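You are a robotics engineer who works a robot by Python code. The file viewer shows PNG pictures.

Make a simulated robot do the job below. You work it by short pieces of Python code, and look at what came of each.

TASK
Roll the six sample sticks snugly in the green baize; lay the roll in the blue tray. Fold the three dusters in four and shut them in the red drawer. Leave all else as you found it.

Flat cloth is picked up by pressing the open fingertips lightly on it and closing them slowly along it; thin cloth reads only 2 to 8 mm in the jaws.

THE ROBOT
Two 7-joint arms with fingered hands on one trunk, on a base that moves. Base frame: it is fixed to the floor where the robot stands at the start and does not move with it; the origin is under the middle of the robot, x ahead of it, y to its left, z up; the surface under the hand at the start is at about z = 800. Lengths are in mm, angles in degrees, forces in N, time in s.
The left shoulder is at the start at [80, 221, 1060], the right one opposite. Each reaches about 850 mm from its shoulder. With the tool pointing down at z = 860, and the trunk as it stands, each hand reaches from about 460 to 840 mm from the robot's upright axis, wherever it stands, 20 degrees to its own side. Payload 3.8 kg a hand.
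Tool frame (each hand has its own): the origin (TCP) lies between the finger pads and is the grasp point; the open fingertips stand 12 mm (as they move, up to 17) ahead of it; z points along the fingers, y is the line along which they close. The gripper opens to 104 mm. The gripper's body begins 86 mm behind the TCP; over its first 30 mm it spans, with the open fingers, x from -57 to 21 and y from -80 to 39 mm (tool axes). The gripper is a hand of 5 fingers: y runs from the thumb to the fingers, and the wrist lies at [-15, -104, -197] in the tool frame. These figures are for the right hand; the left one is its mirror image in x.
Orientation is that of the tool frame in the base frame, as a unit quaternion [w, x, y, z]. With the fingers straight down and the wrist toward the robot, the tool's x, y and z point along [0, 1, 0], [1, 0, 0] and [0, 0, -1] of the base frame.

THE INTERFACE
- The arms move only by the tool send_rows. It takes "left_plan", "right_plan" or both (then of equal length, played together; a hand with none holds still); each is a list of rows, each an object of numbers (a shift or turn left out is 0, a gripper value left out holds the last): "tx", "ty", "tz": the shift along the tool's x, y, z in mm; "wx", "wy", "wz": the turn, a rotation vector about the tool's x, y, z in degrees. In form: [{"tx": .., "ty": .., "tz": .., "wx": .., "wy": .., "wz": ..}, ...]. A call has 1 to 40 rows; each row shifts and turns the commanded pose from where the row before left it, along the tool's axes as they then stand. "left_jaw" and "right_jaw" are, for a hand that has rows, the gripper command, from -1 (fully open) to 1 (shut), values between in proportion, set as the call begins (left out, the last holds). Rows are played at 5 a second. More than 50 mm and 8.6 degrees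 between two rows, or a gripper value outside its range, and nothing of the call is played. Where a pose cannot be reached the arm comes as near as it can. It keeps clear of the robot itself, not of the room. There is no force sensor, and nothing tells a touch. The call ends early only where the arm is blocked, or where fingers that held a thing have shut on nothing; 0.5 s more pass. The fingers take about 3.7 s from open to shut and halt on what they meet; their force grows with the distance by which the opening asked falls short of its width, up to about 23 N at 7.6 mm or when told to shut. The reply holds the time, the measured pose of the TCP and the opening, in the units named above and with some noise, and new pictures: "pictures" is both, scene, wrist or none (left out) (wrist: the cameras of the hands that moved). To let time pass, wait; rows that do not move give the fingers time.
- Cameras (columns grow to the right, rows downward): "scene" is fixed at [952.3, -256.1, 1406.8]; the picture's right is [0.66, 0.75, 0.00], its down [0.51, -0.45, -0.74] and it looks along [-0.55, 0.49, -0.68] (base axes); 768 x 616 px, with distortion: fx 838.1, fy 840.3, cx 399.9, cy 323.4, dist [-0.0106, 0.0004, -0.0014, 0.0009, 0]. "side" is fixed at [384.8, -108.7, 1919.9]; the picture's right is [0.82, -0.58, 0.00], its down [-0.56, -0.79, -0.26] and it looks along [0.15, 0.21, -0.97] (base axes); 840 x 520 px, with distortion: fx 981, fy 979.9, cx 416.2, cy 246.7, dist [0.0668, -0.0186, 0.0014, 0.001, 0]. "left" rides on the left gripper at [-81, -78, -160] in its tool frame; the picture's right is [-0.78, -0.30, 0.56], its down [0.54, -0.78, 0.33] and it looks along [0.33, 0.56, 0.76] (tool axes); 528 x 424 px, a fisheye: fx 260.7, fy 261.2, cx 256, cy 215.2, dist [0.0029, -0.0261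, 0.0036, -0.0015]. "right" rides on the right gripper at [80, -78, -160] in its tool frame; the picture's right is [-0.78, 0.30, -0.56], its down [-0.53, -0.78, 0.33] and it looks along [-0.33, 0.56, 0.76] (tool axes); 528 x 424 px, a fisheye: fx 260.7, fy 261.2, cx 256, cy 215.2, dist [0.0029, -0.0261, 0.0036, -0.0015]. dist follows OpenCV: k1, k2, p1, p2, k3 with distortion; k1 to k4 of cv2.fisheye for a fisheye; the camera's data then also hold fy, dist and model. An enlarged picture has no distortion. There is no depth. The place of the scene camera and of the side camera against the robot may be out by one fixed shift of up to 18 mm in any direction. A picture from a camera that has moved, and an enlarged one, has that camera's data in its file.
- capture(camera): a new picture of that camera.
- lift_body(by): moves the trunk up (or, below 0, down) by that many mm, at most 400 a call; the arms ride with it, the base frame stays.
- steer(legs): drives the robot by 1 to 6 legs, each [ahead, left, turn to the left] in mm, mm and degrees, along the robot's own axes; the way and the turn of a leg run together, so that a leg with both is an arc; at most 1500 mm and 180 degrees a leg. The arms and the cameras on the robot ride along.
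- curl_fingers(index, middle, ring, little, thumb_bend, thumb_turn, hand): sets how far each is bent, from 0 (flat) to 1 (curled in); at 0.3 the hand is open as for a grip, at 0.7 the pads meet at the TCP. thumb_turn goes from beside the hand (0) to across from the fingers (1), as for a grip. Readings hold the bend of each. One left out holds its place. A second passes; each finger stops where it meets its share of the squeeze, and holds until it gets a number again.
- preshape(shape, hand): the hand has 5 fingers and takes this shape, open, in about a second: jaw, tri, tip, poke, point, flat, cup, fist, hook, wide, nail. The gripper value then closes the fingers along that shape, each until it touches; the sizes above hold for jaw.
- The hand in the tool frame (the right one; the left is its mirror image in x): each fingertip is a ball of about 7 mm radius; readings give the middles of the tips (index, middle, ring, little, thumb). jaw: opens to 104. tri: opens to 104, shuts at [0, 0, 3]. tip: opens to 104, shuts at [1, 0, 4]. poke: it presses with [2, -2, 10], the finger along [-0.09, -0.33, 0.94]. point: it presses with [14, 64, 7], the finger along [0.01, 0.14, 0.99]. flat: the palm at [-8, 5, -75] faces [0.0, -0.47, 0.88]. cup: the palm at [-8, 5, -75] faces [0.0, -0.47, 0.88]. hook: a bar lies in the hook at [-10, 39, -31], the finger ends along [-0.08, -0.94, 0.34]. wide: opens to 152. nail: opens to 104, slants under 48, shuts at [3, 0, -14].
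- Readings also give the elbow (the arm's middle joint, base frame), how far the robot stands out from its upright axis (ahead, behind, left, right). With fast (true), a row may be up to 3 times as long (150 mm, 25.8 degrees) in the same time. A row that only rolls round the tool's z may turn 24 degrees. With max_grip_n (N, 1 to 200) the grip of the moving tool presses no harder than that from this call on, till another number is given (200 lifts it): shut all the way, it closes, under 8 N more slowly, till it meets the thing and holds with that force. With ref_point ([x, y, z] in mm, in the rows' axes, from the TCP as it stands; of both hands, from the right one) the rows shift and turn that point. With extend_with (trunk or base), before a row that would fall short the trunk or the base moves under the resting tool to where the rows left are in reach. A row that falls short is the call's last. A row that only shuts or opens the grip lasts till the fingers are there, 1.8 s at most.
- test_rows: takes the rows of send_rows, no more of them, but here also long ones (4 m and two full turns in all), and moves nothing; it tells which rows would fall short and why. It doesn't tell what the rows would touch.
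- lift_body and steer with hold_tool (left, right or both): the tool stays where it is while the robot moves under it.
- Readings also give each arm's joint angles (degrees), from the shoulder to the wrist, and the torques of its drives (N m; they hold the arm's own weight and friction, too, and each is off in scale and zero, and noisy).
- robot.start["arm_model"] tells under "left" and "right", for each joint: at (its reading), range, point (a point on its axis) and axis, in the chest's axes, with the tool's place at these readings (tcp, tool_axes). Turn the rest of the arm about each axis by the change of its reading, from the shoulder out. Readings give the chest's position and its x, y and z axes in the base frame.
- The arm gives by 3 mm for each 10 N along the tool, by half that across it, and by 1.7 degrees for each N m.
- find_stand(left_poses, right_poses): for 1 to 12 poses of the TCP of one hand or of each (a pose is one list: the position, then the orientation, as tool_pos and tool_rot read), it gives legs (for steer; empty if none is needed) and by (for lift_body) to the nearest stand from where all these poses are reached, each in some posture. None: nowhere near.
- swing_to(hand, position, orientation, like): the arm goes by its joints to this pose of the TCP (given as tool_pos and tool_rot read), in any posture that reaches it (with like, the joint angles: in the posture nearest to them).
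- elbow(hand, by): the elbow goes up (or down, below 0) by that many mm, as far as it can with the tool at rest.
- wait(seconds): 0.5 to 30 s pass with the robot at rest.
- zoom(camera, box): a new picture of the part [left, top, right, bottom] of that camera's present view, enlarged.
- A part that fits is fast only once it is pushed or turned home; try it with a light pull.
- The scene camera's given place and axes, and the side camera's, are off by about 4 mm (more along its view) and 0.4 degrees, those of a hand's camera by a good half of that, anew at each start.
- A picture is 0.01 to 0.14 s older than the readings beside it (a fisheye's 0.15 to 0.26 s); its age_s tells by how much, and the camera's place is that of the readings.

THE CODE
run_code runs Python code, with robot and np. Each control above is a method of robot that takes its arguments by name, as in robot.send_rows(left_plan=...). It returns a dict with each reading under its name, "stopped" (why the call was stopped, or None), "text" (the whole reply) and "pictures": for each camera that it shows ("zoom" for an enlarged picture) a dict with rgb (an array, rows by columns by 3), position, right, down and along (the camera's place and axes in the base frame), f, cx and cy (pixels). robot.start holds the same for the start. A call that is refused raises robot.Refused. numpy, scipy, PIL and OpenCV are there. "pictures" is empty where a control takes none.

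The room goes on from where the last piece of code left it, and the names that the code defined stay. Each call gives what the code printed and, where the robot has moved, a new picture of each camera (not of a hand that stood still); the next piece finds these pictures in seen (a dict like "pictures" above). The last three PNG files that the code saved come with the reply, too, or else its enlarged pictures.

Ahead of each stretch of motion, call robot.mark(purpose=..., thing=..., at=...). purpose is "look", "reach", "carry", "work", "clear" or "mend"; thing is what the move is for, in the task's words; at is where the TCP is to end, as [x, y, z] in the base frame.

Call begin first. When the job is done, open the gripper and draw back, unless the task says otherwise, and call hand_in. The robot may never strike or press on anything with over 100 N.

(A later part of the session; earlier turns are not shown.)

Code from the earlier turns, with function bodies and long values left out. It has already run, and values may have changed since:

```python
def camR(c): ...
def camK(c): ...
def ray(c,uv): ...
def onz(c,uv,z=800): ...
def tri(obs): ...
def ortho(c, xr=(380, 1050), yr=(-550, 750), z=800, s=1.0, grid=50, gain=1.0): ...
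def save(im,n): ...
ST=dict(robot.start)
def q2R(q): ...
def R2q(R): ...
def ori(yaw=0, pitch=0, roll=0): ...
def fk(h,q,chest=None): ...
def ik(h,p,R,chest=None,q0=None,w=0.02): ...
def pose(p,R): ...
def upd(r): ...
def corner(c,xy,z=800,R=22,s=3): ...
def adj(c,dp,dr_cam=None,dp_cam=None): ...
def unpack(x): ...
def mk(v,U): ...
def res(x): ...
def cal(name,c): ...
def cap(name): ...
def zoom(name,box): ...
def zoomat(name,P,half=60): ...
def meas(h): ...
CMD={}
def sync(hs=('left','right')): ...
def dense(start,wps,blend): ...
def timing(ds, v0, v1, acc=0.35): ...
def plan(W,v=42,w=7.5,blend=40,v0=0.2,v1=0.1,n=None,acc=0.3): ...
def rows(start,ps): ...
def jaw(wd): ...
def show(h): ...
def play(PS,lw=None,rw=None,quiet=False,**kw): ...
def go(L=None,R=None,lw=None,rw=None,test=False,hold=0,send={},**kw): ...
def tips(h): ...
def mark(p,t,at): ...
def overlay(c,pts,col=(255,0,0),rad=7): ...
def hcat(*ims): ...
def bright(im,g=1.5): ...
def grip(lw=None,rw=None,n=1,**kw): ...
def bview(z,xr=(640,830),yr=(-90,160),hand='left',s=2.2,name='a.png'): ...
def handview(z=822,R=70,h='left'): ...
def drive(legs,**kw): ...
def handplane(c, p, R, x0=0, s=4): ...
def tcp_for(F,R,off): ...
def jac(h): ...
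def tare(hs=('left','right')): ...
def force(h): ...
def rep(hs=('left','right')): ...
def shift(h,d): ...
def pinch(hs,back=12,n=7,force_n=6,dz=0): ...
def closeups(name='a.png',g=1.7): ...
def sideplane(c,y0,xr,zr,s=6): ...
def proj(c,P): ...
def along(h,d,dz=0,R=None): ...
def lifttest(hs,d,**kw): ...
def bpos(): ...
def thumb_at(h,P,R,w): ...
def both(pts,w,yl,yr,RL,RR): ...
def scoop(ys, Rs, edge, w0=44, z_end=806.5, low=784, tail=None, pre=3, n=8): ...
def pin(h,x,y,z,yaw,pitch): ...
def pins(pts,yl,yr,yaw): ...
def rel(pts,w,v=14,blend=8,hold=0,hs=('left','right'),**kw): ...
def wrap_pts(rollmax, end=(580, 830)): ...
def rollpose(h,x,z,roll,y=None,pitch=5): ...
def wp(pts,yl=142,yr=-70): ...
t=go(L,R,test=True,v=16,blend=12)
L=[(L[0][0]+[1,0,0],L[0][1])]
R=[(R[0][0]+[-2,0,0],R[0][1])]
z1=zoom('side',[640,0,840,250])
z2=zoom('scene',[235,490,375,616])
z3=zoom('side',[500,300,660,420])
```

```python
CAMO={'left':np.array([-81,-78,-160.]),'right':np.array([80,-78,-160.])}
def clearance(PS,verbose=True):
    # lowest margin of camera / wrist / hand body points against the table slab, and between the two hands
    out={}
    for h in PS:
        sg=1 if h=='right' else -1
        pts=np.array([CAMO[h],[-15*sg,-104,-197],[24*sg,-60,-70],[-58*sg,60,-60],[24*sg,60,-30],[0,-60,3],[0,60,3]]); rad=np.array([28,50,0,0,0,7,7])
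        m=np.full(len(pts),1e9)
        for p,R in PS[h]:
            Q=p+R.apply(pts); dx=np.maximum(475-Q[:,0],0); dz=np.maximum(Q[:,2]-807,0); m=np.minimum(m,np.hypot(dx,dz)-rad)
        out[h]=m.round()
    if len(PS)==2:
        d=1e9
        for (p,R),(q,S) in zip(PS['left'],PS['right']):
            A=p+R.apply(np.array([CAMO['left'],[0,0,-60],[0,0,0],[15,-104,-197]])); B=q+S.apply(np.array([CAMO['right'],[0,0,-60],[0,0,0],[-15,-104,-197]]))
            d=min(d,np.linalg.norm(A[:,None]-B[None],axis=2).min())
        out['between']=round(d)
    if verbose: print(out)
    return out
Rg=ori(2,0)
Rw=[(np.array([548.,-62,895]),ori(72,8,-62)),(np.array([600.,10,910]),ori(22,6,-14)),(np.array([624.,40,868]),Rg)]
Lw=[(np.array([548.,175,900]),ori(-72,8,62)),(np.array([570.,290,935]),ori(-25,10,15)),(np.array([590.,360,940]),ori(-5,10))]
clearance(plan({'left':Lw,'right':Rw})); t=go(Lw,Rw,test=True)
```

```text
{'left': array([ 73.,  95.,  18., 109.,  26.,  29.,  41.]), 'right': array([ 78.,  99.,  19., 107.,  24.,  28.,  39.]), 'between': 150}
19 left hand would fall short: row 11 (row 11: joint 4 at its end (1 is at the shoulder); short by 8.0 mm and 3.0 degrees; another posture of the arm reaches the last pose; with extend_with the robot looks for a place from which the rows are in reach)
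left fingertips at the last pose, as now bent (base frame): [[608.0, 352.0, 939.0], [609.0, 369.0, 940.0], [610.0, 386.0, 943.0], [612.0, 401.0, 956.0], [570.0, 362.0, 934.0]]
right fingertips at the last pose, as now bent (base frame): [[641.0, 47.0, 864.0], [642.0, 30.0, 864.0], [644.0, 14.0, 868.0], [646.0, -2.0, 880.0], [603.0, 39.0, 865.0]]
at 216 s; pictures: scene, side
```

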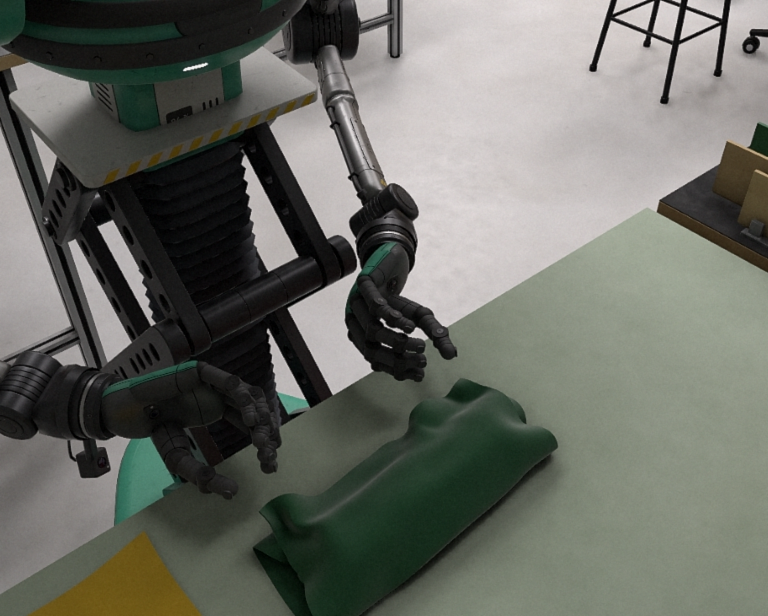

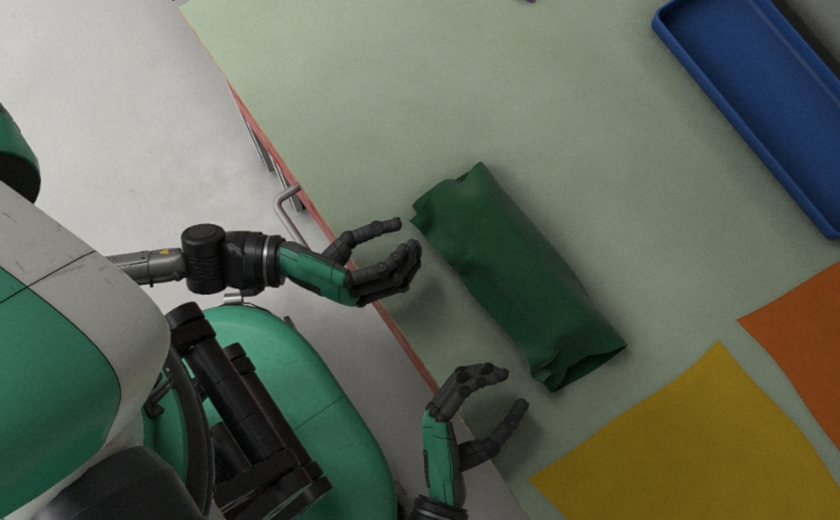

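```python
Lw=[(np.array([555.,185,892]),ori(-72,8,62)),(np.array([625.,300,900]),ori(-25,8,15)),(np.array([660.,370,900]),ori(-5,5))]
clearance(plan({'left':Lw,'right':Rw})); t=go(Lw,Rw,test=True)
if 'short' not in t:
    mark('reach','the roll',Rw[-1][0])
    go(Lw,Rw,None,104)
    print(tips('right'))
    save(hcat(handview(820,R=95,h='right'),ortho(zoomat('scene',(622,40,820),150),xr=(500,750),yr=(-85,165),z=820,s=2.2,gain=1.4,grid=20)),'a.png')
```

```text
{'left': array([ 72.,  94.,  17., 108.,  25.,  29.,  40.]), 'right': array([ 78.,  99.,  19., 107.,  24.,  28.,  39.]), 'between': 154}
19 every row is in reach
left fingertips at the last pose, as now bent (base frame): [[678.0, 362.0, 898.0], [679.0, 379.0, 899.0], [680.0, 396.0, 902.0], [684.0, 411.0, 914.0], [640.0, 372.0, 896.0]]
right fingertips at the last pose, as now bent (base frame): [[641.0, 47.0, 864.0], [642.0, 30.0, 864.0], [644.0, 14.0, 868.0], [646.0, -2.0, 880.0], [603.0, 39.0, 865.0]]
left pos [659.4 369.9 900. ] err [-0.6 -0.1  0. ] [-0.  -0.1  0.2] w 24.4 q [ 11.  17.   4. 118.  19. -82.   1.] elb [252.1, 414.9, 927.8] tau [7.71, 3.36, 2.6, 6.6, -0.02, 0.83, 0.07]
right pos [623.3  40.3 868.3] err [-0.7  0.3  0.3] [-0.3 -0.2  0.1] w 97.7 q [ 17.  10. -31. 116.  -3. -89.  30.] elb [276.9, -151.1, 924.9] tau [6.99, -1.98, 3.05, 3.7, -0.61, 0.62, -0.11]
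[[680.9  48.6 865.4]
 [682.   31.7 864. ]
 [684.9  14.9 868.8]
 [680.8   0.4 887.7]
 [563.8  38.1 866.7]]
at 222 s; pictures: scene, right, left, side, a.png
```

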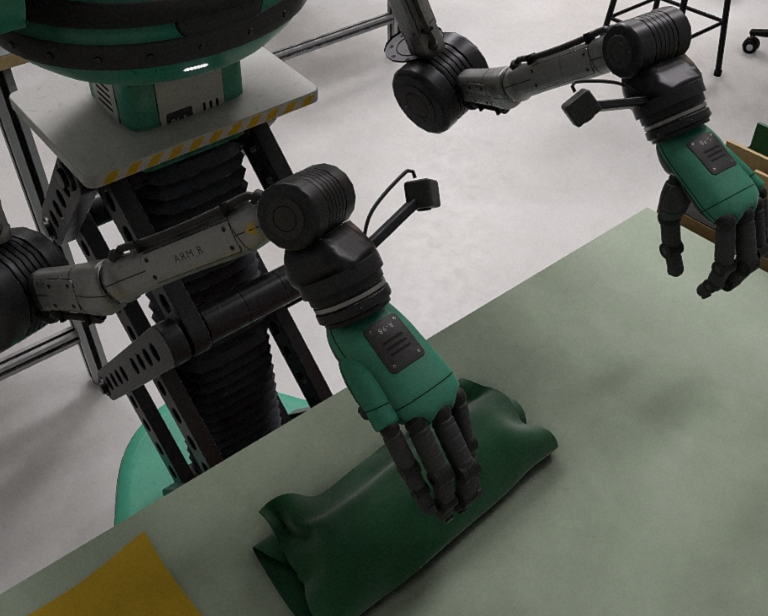

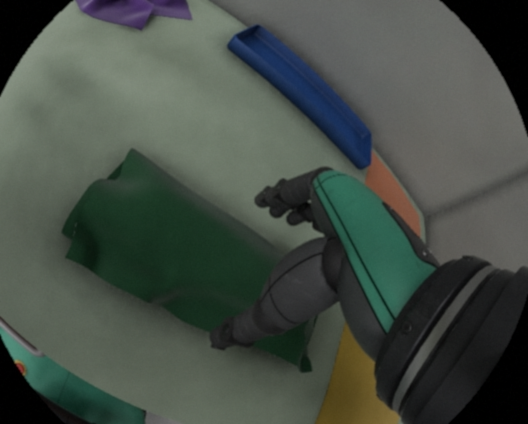

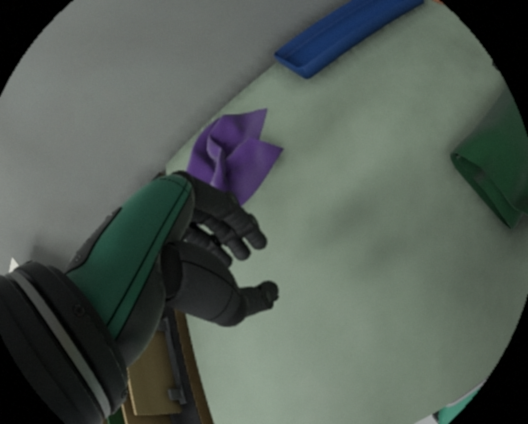

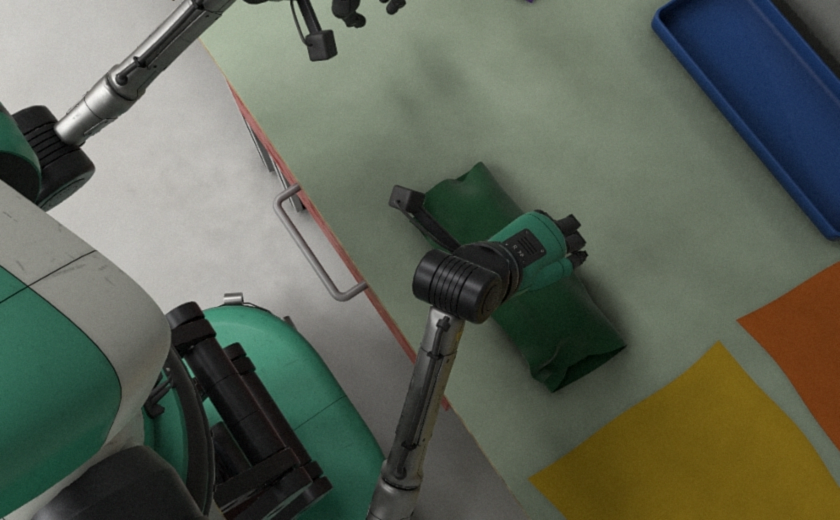

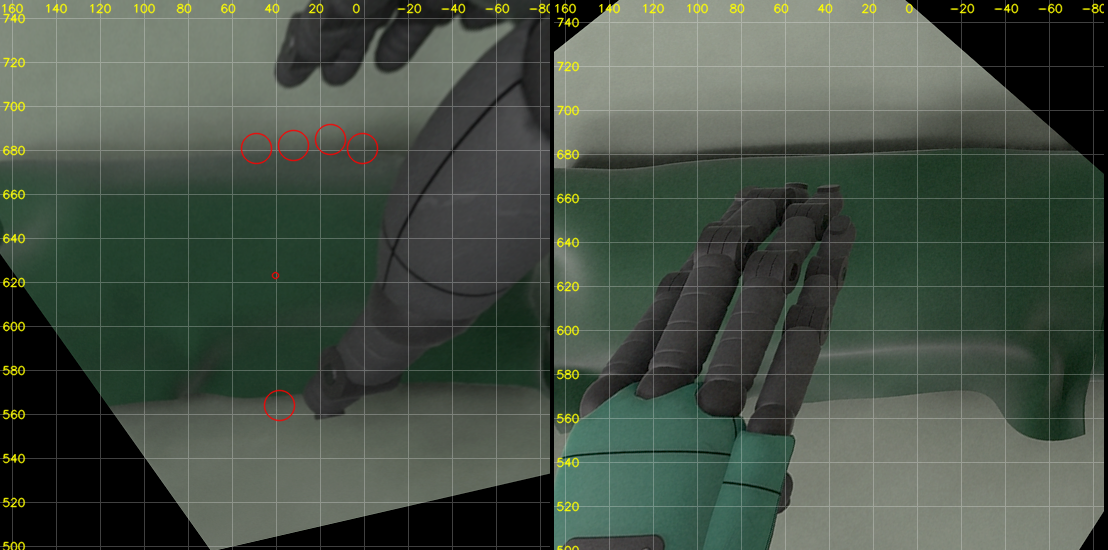

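```python
tare()
mark('reach','the roll',(626,40,819))
go(None,[(np.array([626.5,40,835]),Rg),(np.array([626.,40,819]),Rg)],None,104,v=16,blend=8,send=dict(quiet=True))
rep(('right',))
r=grip(None,0,n=8,max_grip_n=10,quiet=True); rep(('right',)); print(tips('right'))
save(bright(hcat(zoom('right',[60,100,360,400])['rgb'],zoom('left',[380,70,528,250])['rgb'],zoomat('scene',(622,40,820),170)['rgb']),1.6),'a.png')
```

```text
right z 819.9 cmd 819.0 F (array([-0.3,  0. ,  0.5]), 0.2) w 98.0 tips [ 59.5   3.6  58.3   4.5  60.6  -0.2 -59.5   1.4]
right z 821.6 cmd 819.0 F (array([ 0.9, -0.5,  3.5]), 4.2) w 73.4 tips [ 37.7   4.1  37.    4.   34.1  -0.3 -49.3   3.3]
[[662.7  46.9 817.5]
 [662.6  29.6 817.6]
 [660.3  12.9 821.8]
 [661.7  -1.8 833.8]
 [575.9  39.7 818.3]]
at 229 s; pictures: scene, right, side, a.png
```

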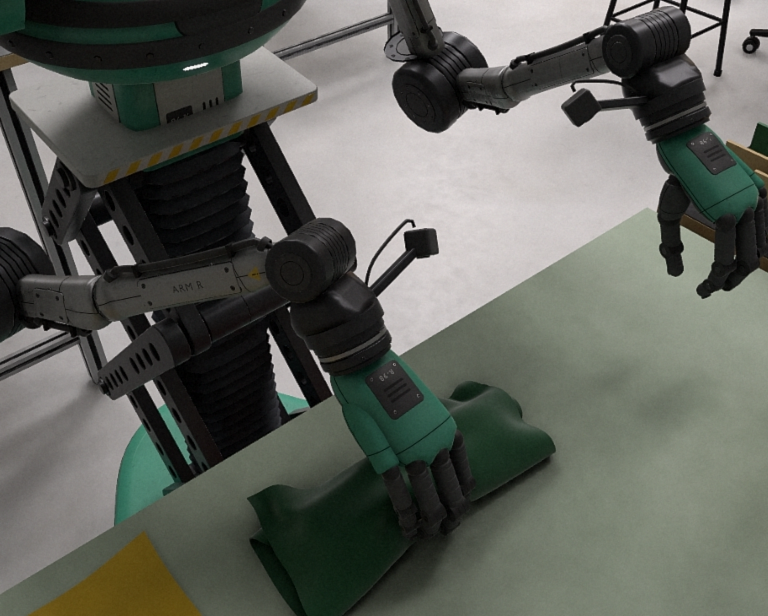

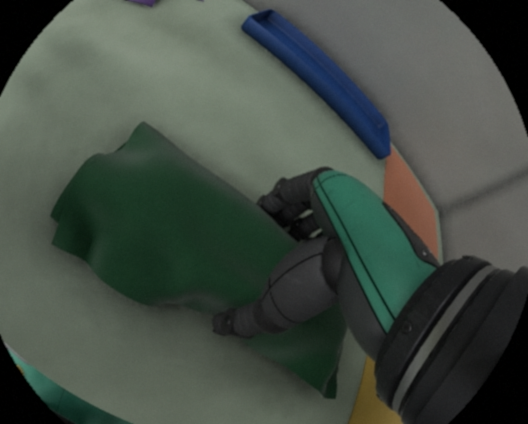

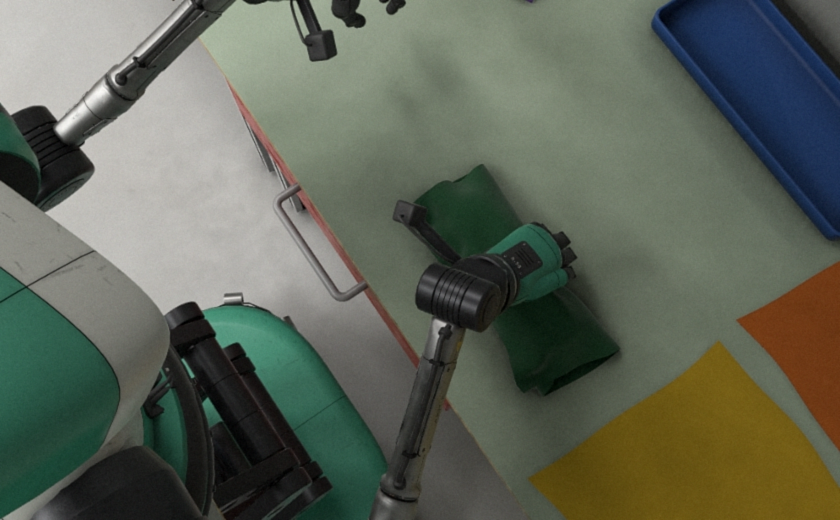

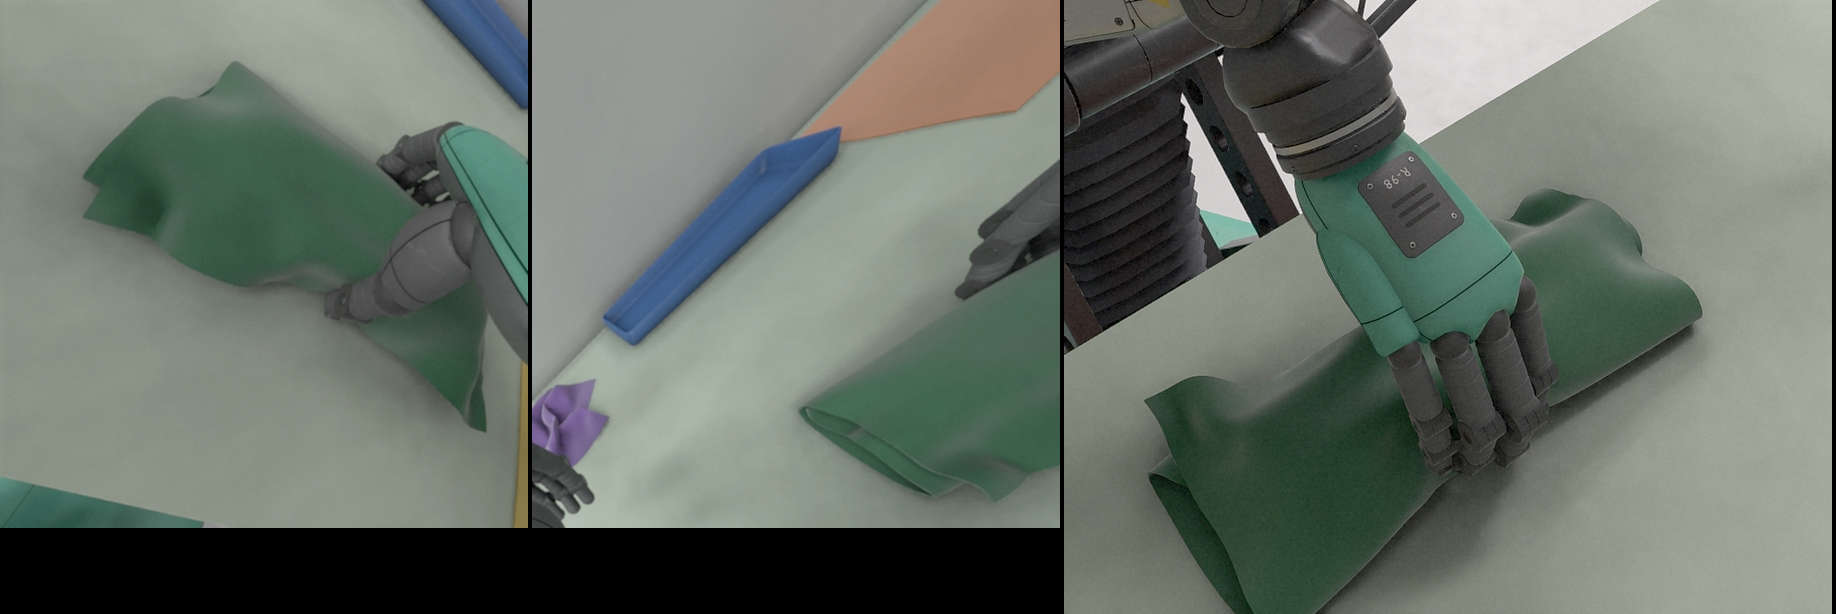

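```python
mark('carry','the roll',(640,40,870))
go(None,[(np.array([627.,40,835]),Rg),(np.array([638.,40,866]),Rg)],None,0,v=9,blend=8,send=dict(quiet=True)); rep(('right',)); print(tips('right'))
save(bright(hcat(zoom('right',[60,100,360,400])['rgb'],zoom('left',[360,50,528,250])['rgb'],zoomat('scene',(632,40,860),190)['rgb']),1.6),'a.png')
```

```text
STOPPED stopped in row 8 (right hand): the held thing left the tool; the commanded pose is now the measured one
right z 865.6 cmd 866.0 F (array([ 0.3,  0.4, -0.6]), -0.3) w 28.1 tips [ 20.1   3.7  13.7   3.4  26.9  -0.4 -21.9   1.8]
[[657.   46.6 861.9]
 [651.2  29.9 862.2]
 [665.   13.5 865.9]
 [666.9  -1.5 877.4]
 [615.2  39.3 863.8]]
at 231 s; pictures: scene, right, side, a.png
```

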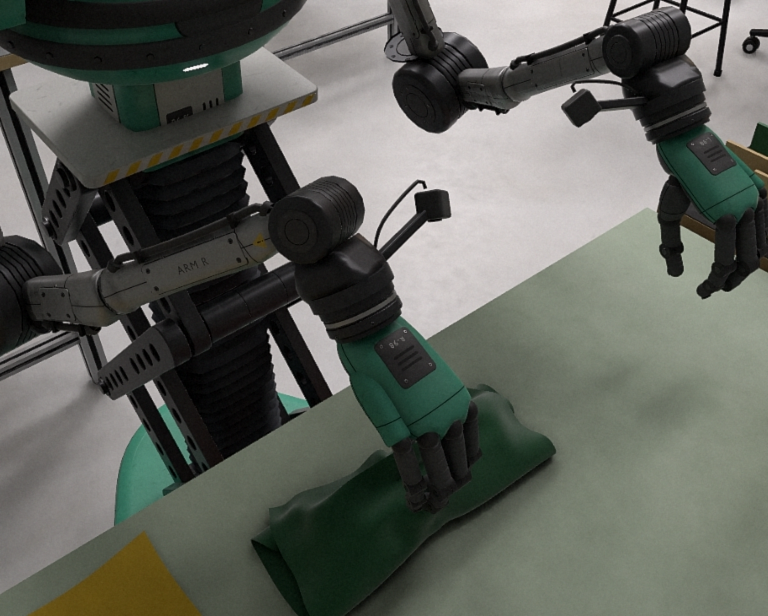

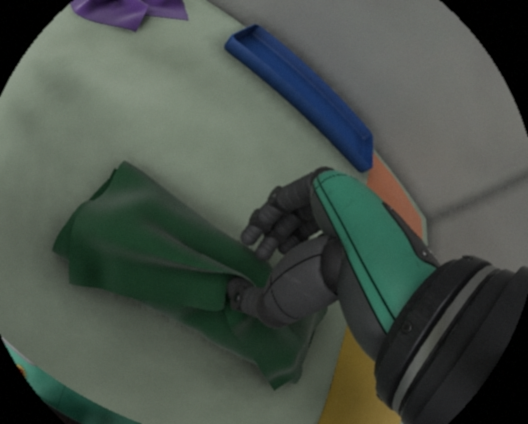

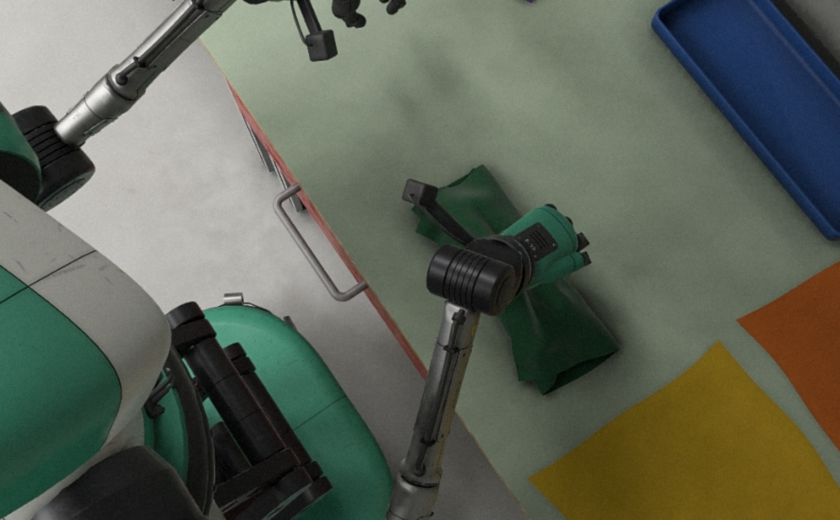

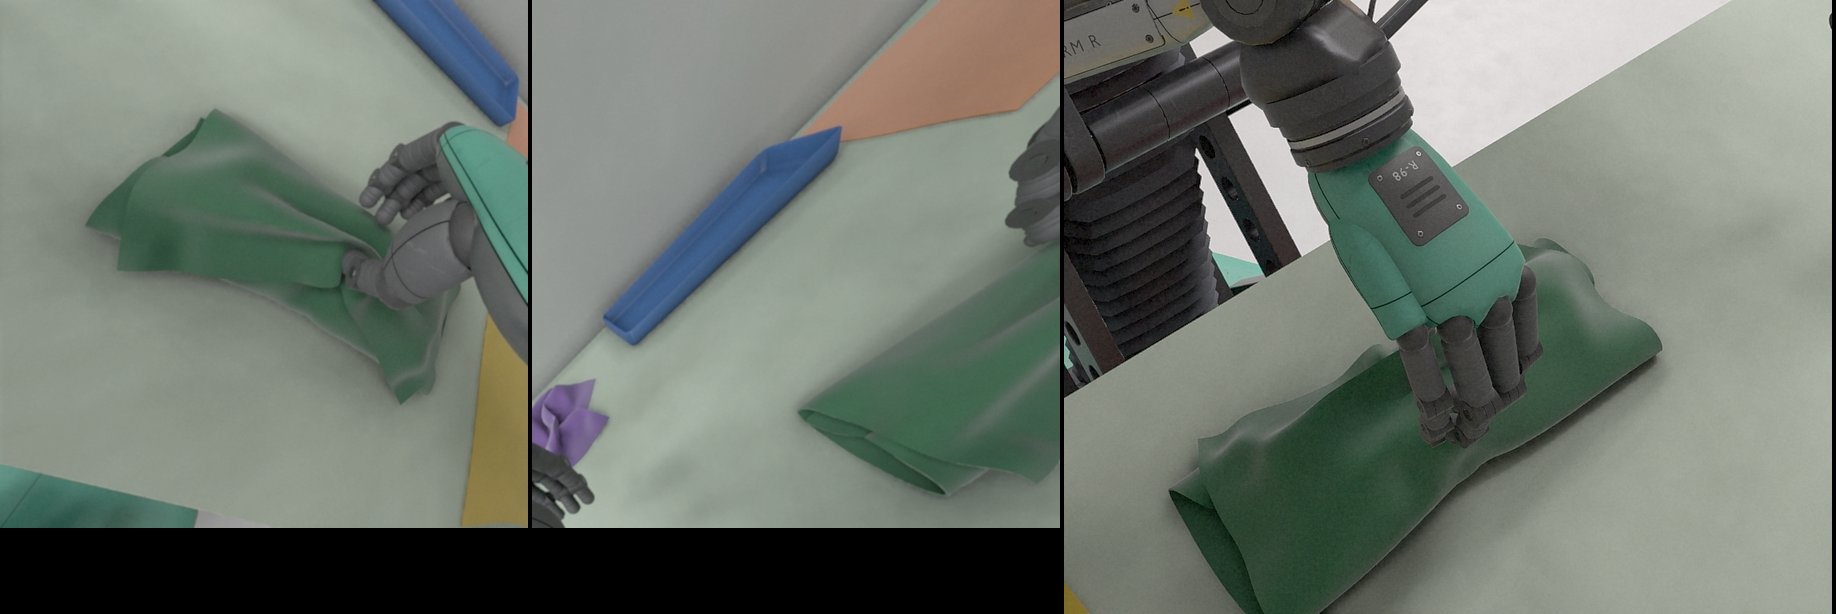

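```python
sync(('right',)); print(CMD['right'][0],ST['right_width'],ST['right_bend'])
zr=zoom('right',[170,220,330,380]); zl=zoom('left',[428,60,528,200]); zs=zoomat('side',(620,20,840),110)
save(bright(hcat(zr['rgb'],zl['rgb'],zs['rgb']),1.8),'a.png')
k=dict(xr=(540,700),yr=(-110,190),s=3,gain=1.7,grid=20)
zr2=zoom('right',[40,130,340,420])
save(hcat(ortho(zr2,z=840,**k),ortho(zoomat('scene',(620,40,840),190),z=840,**k)),'b.png')
```

```text
[637.1  39.8 865.6] 28.1 [0.61, 0.65, 0.55, 0.56, 0.57, 1.0]
at 232 s; pictures: a.png, b.png
```

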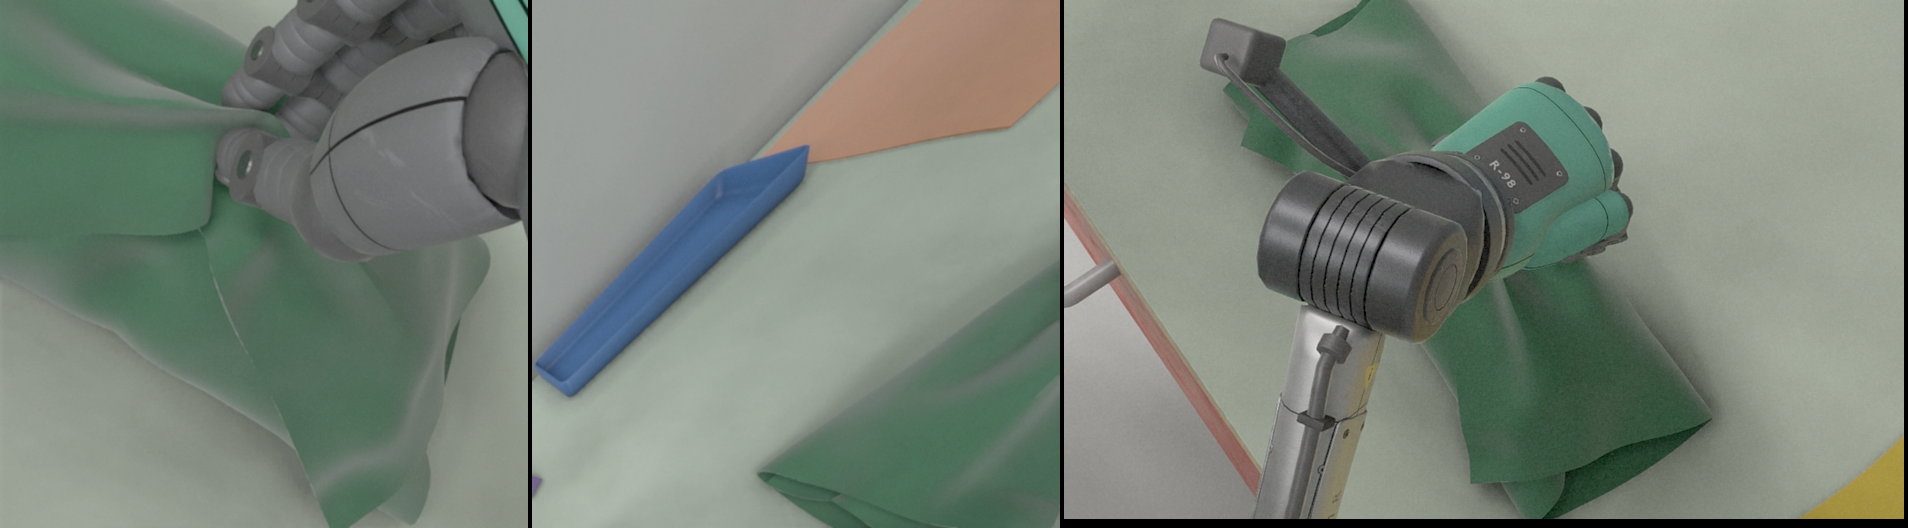

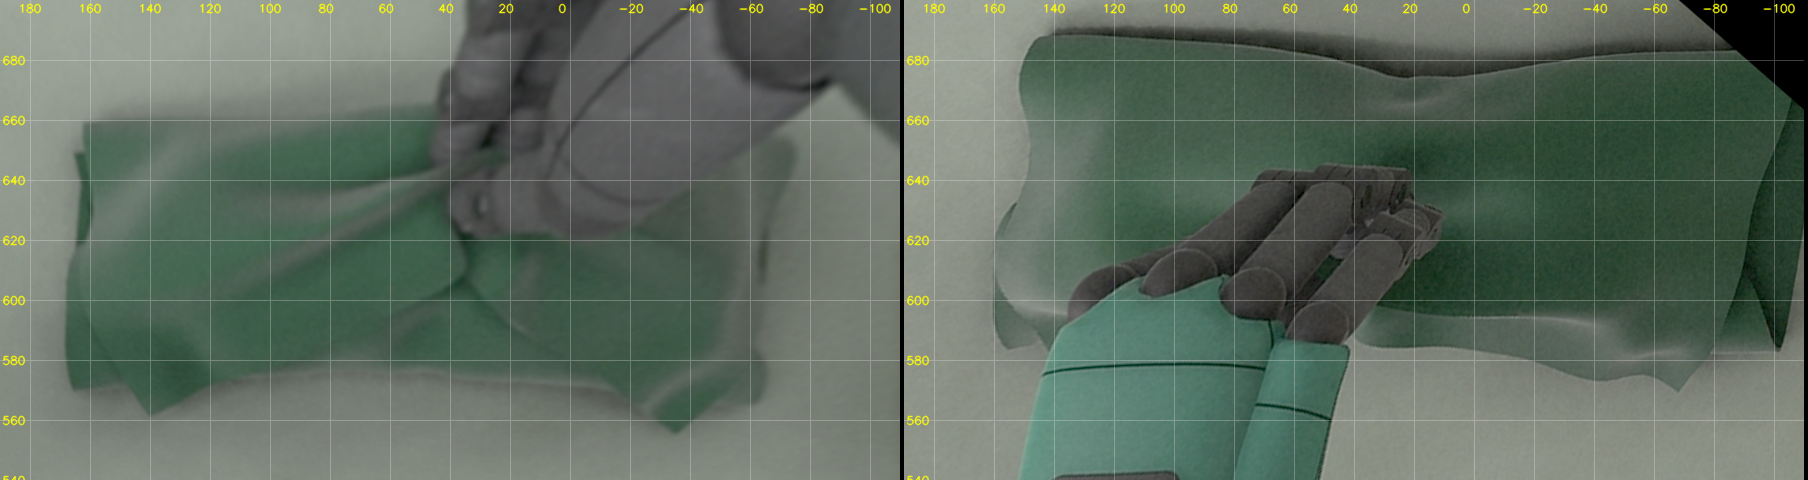

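```python
mark('mend','green baize (outer flap)',(622,40,870))
go(None,[(np.array([618.,40,860]),Rg)],None,0,v=9,send=dict(quiet=True))
go(None,[(np.array([616.,40,864]),Rg),(np.array([622.,40,872]),Rg)],None,104,v=5,blend=3,n=12,send=dict(quiet=True)); rep(('right',))
k=dict(xr=(540,700),yr=(-110,190),s=3,gain=1.7,grid=20)
zr2=zoom('right',[40,130,340,420])
save(hcat(ortho(zr2,z=825,**k),ortho(zoomat('scene',(620,40,840),190),z=825,**k)),'b.png')
save(bright(hcat(zr2['rgb'],zoom('left',[428,60,528,240])['rgb']),1.7),'a.png')
```

```text
right z 872.2 cmd 872.0 F (array([ 0.1,  0.7, -0.2]), -0.0) w 98.6 tips [ 57.8   2.8  58.6   3.6  60.5   0.1 -60.4   1.4]
at 237 s; pictures: scene, right, side, b.png, a.png
```

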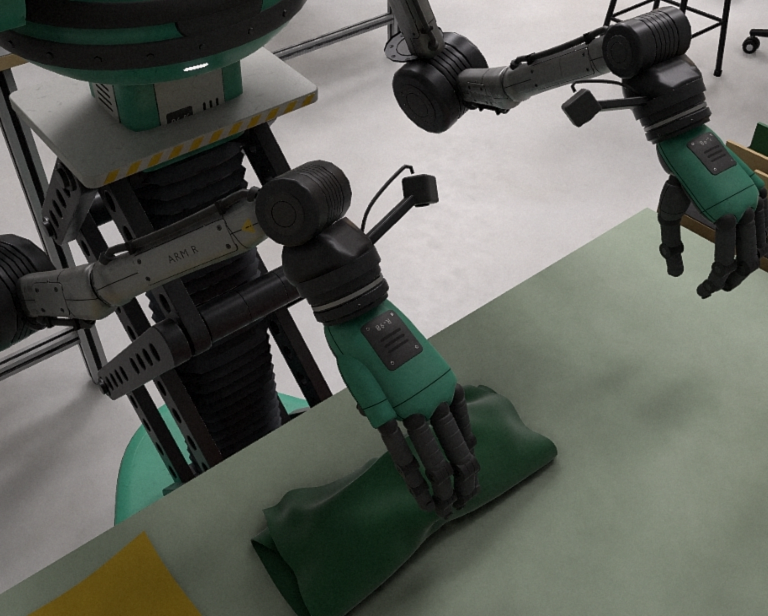

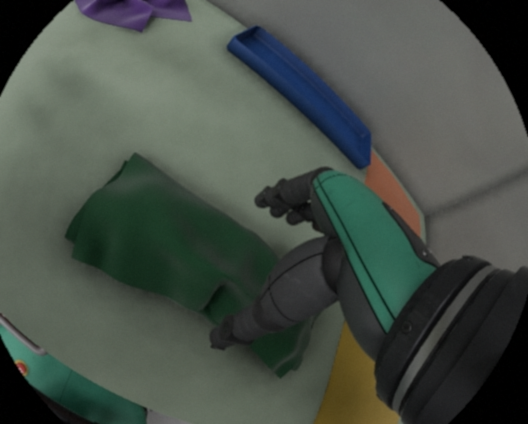

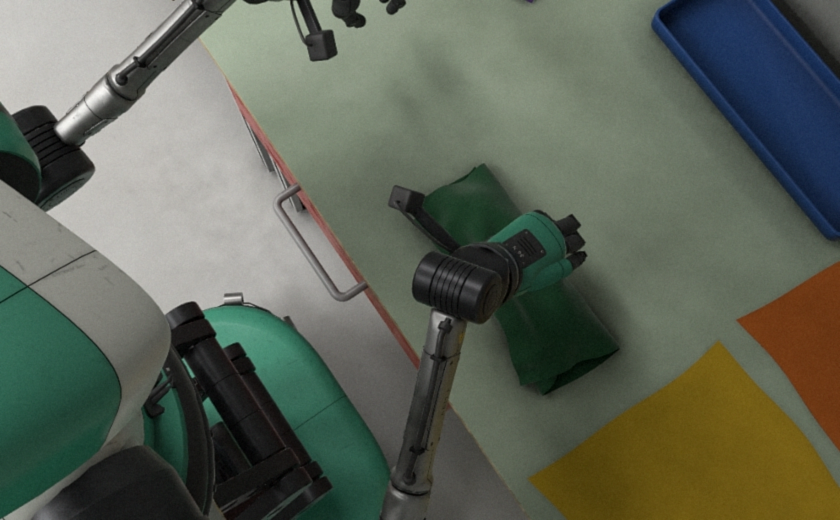

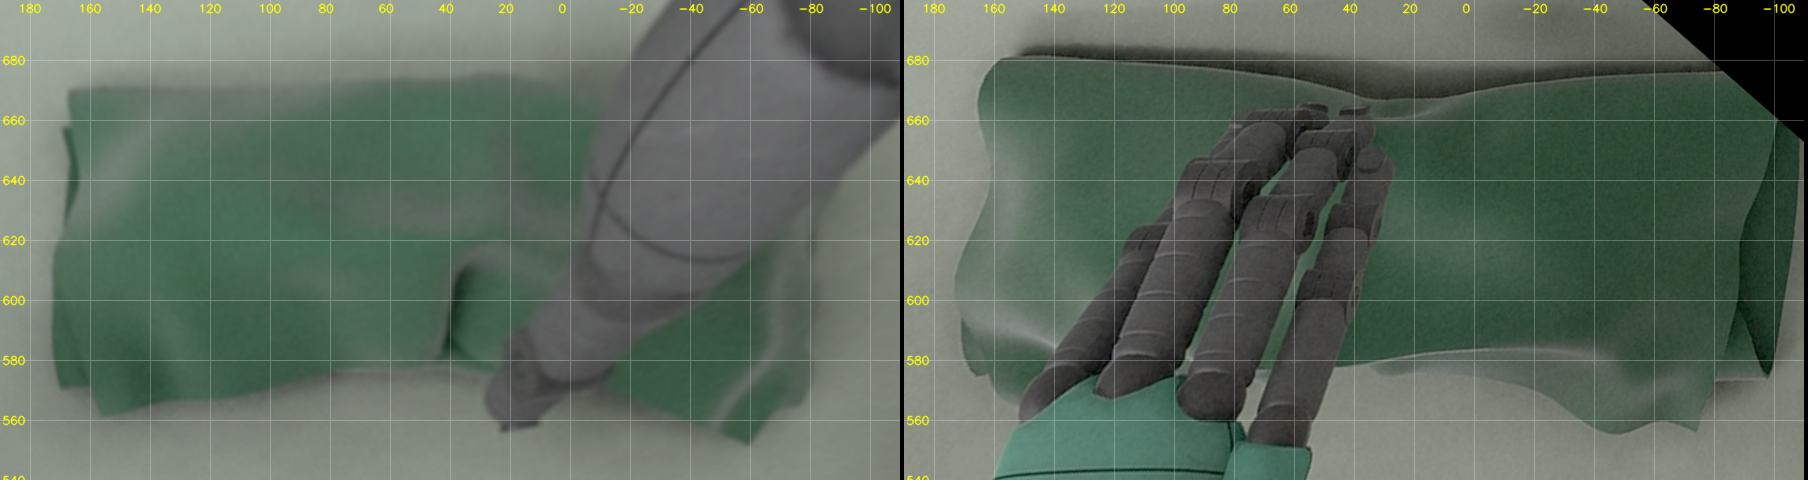

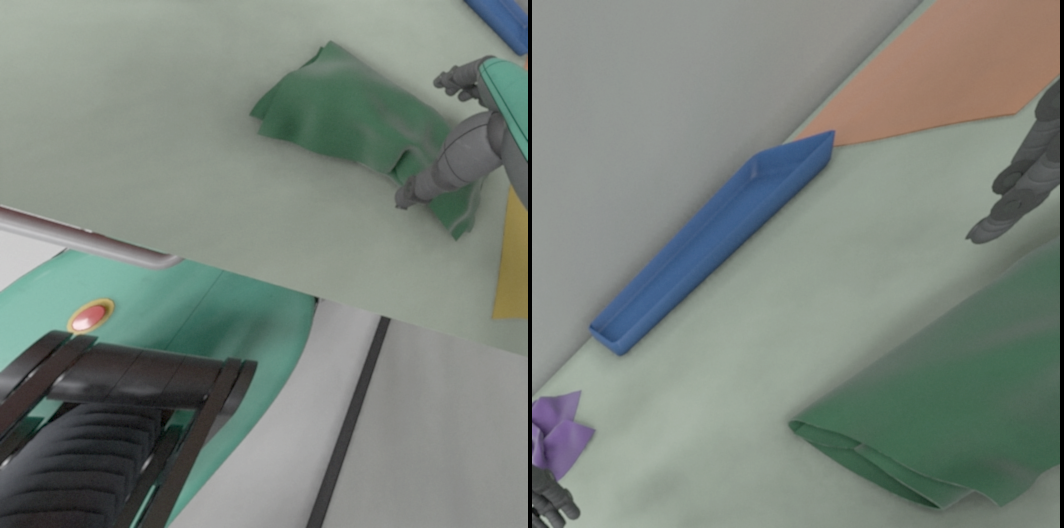

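```python
tare()
Rg=ori(1,0.5)
mark('mend','the roll (grip again, lower)',(623,42,816))
go(None,[(np.array([623.,42,832]),Rg),(np.array([623.,42,815.5]),Rg)],None,104,v=16,blend=8,send=dict(quiet=True)); rep(('right',))
r=grip(None,60,n=7,max_grip_n=23,quiet=True); rep(('right',)); print(tips('right'))
save(bright(hcat(zoom('right',[130,160,330,360])['rgb'],zoom('left',[428,60,528,240])['rgb'],zoomat('scene',(632,40,830),150)['rgb']),1.7),'a.png')
```

```text
right z 815.4 cmd 815.5 F (array([-0.8, -0.5,  0.5]), -0.3) w 98.6 tips [ 57.8   2.8  58.6   3.6  60.5   0.1 -60.4   1.4]
right z 815.5 cmd 815.5 F (array([ 0.1, -0.4, -0.4]), -0.4) w 64.4 tips [ 41.6   4.8  41.9   2.8  41.4   0.1 -40.4   3.4]
[[664.8  49.5 811.1]
 [665.4  32.3 813.1]
 [665.1  15.2 815.8]
 [661.3  -1.  827.4]
 [582.9  42.7 811.7]]
at 242 s; pictures: scene, right, side, a.png
```

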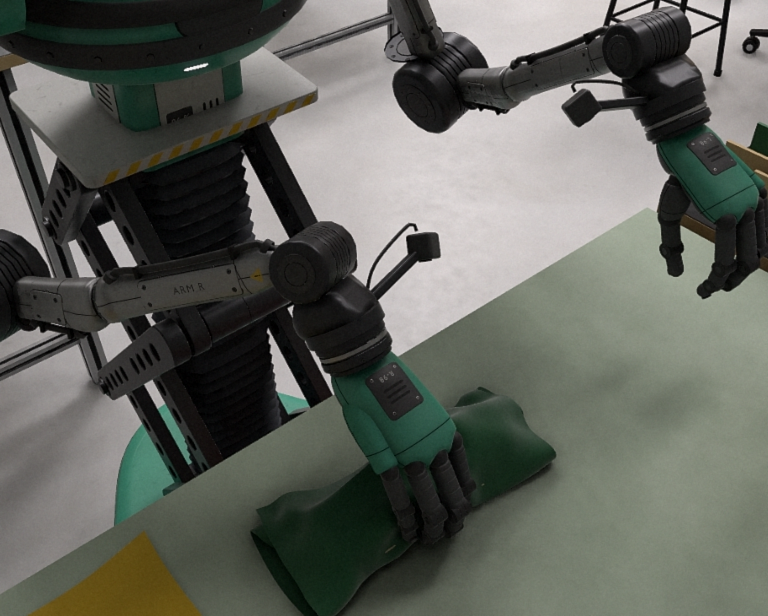

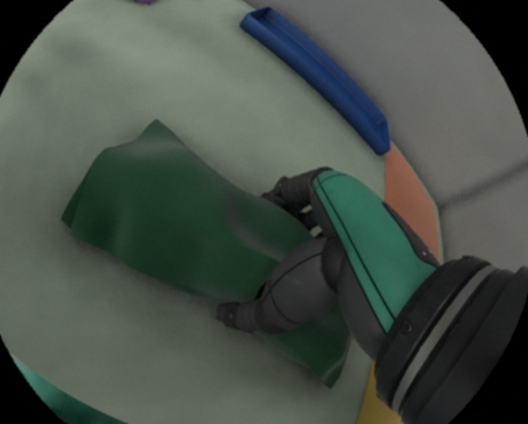

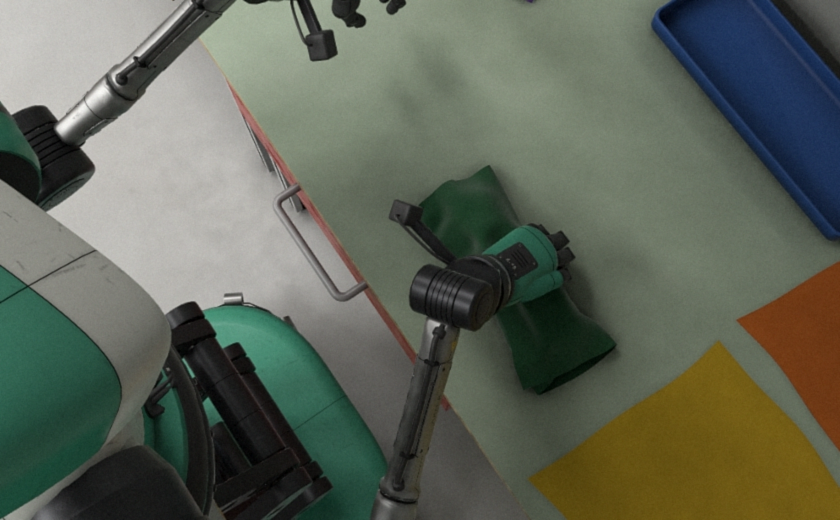

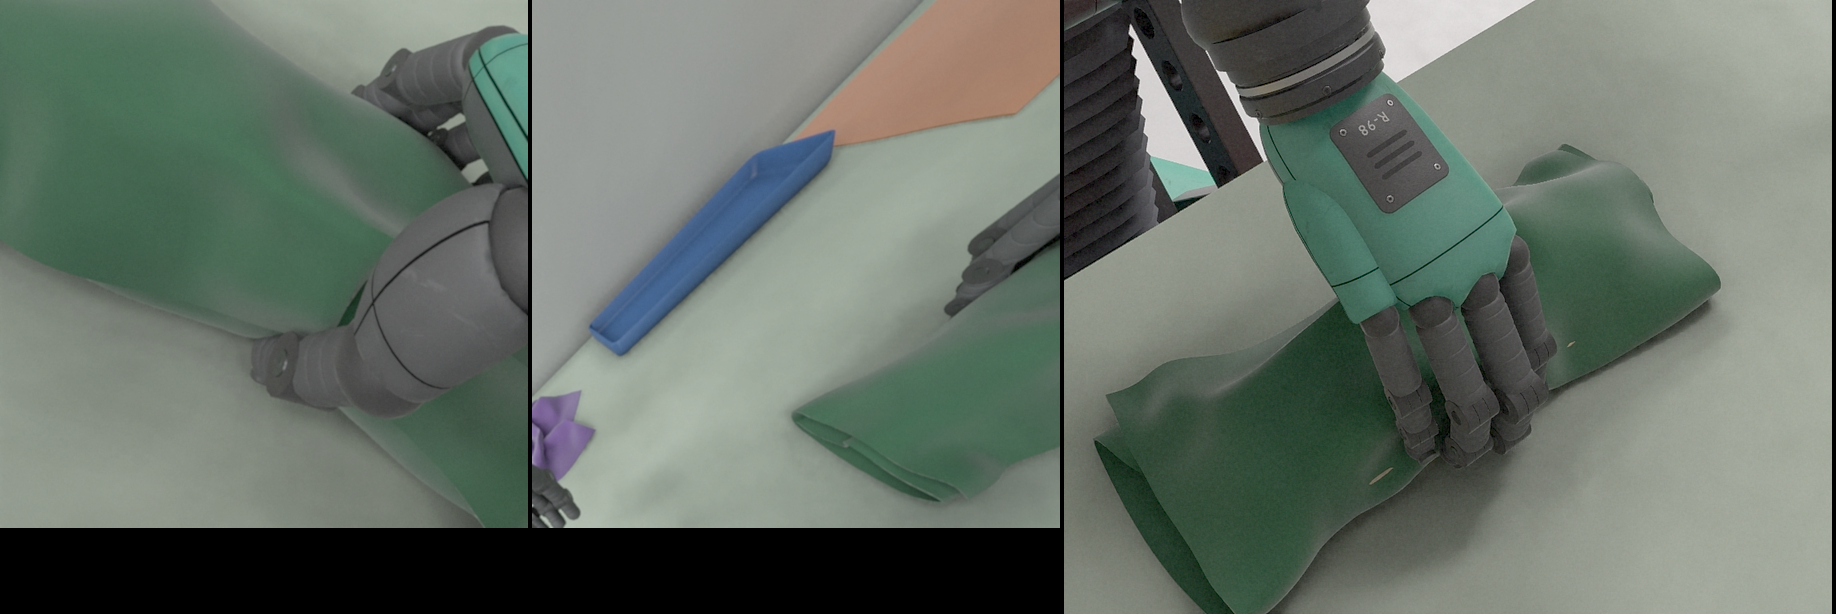

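```python
mark('carry','the roll',(624,42,832))
p,R=CMD['right']
r=play({'right':[(p+[0,0,z],R) for z in (1,2.5,4.5,7,10,13,16)]},None,56,quiet=True); rep(('right',)); print(tips('right'))
save(bright(hcat(zoom('right',[130,160,330,360])['rgb'],zoom('left',[428,60,528,240])['rgb'],zoomat('scene',(632,40,830),190)['rgb']),1.7),'a.png')
```

```text
right z 831.0 cmd 831.5 F (array([-1. , -0.4, -1.7]), -2.7) w 62.9 tips [ 40.2   3.9  40.5   3.7  40.8  -0.3 -40.4   3.4]
[[663.4  48.1 827.5]
 [663.9  32.2 827.6]
 [664.4  16.5 831.6]
 [658.3   0.2 843.8]
 [582.8  43.  827.3]]
at 244 s; pictures: scene, right, side, a.png
```

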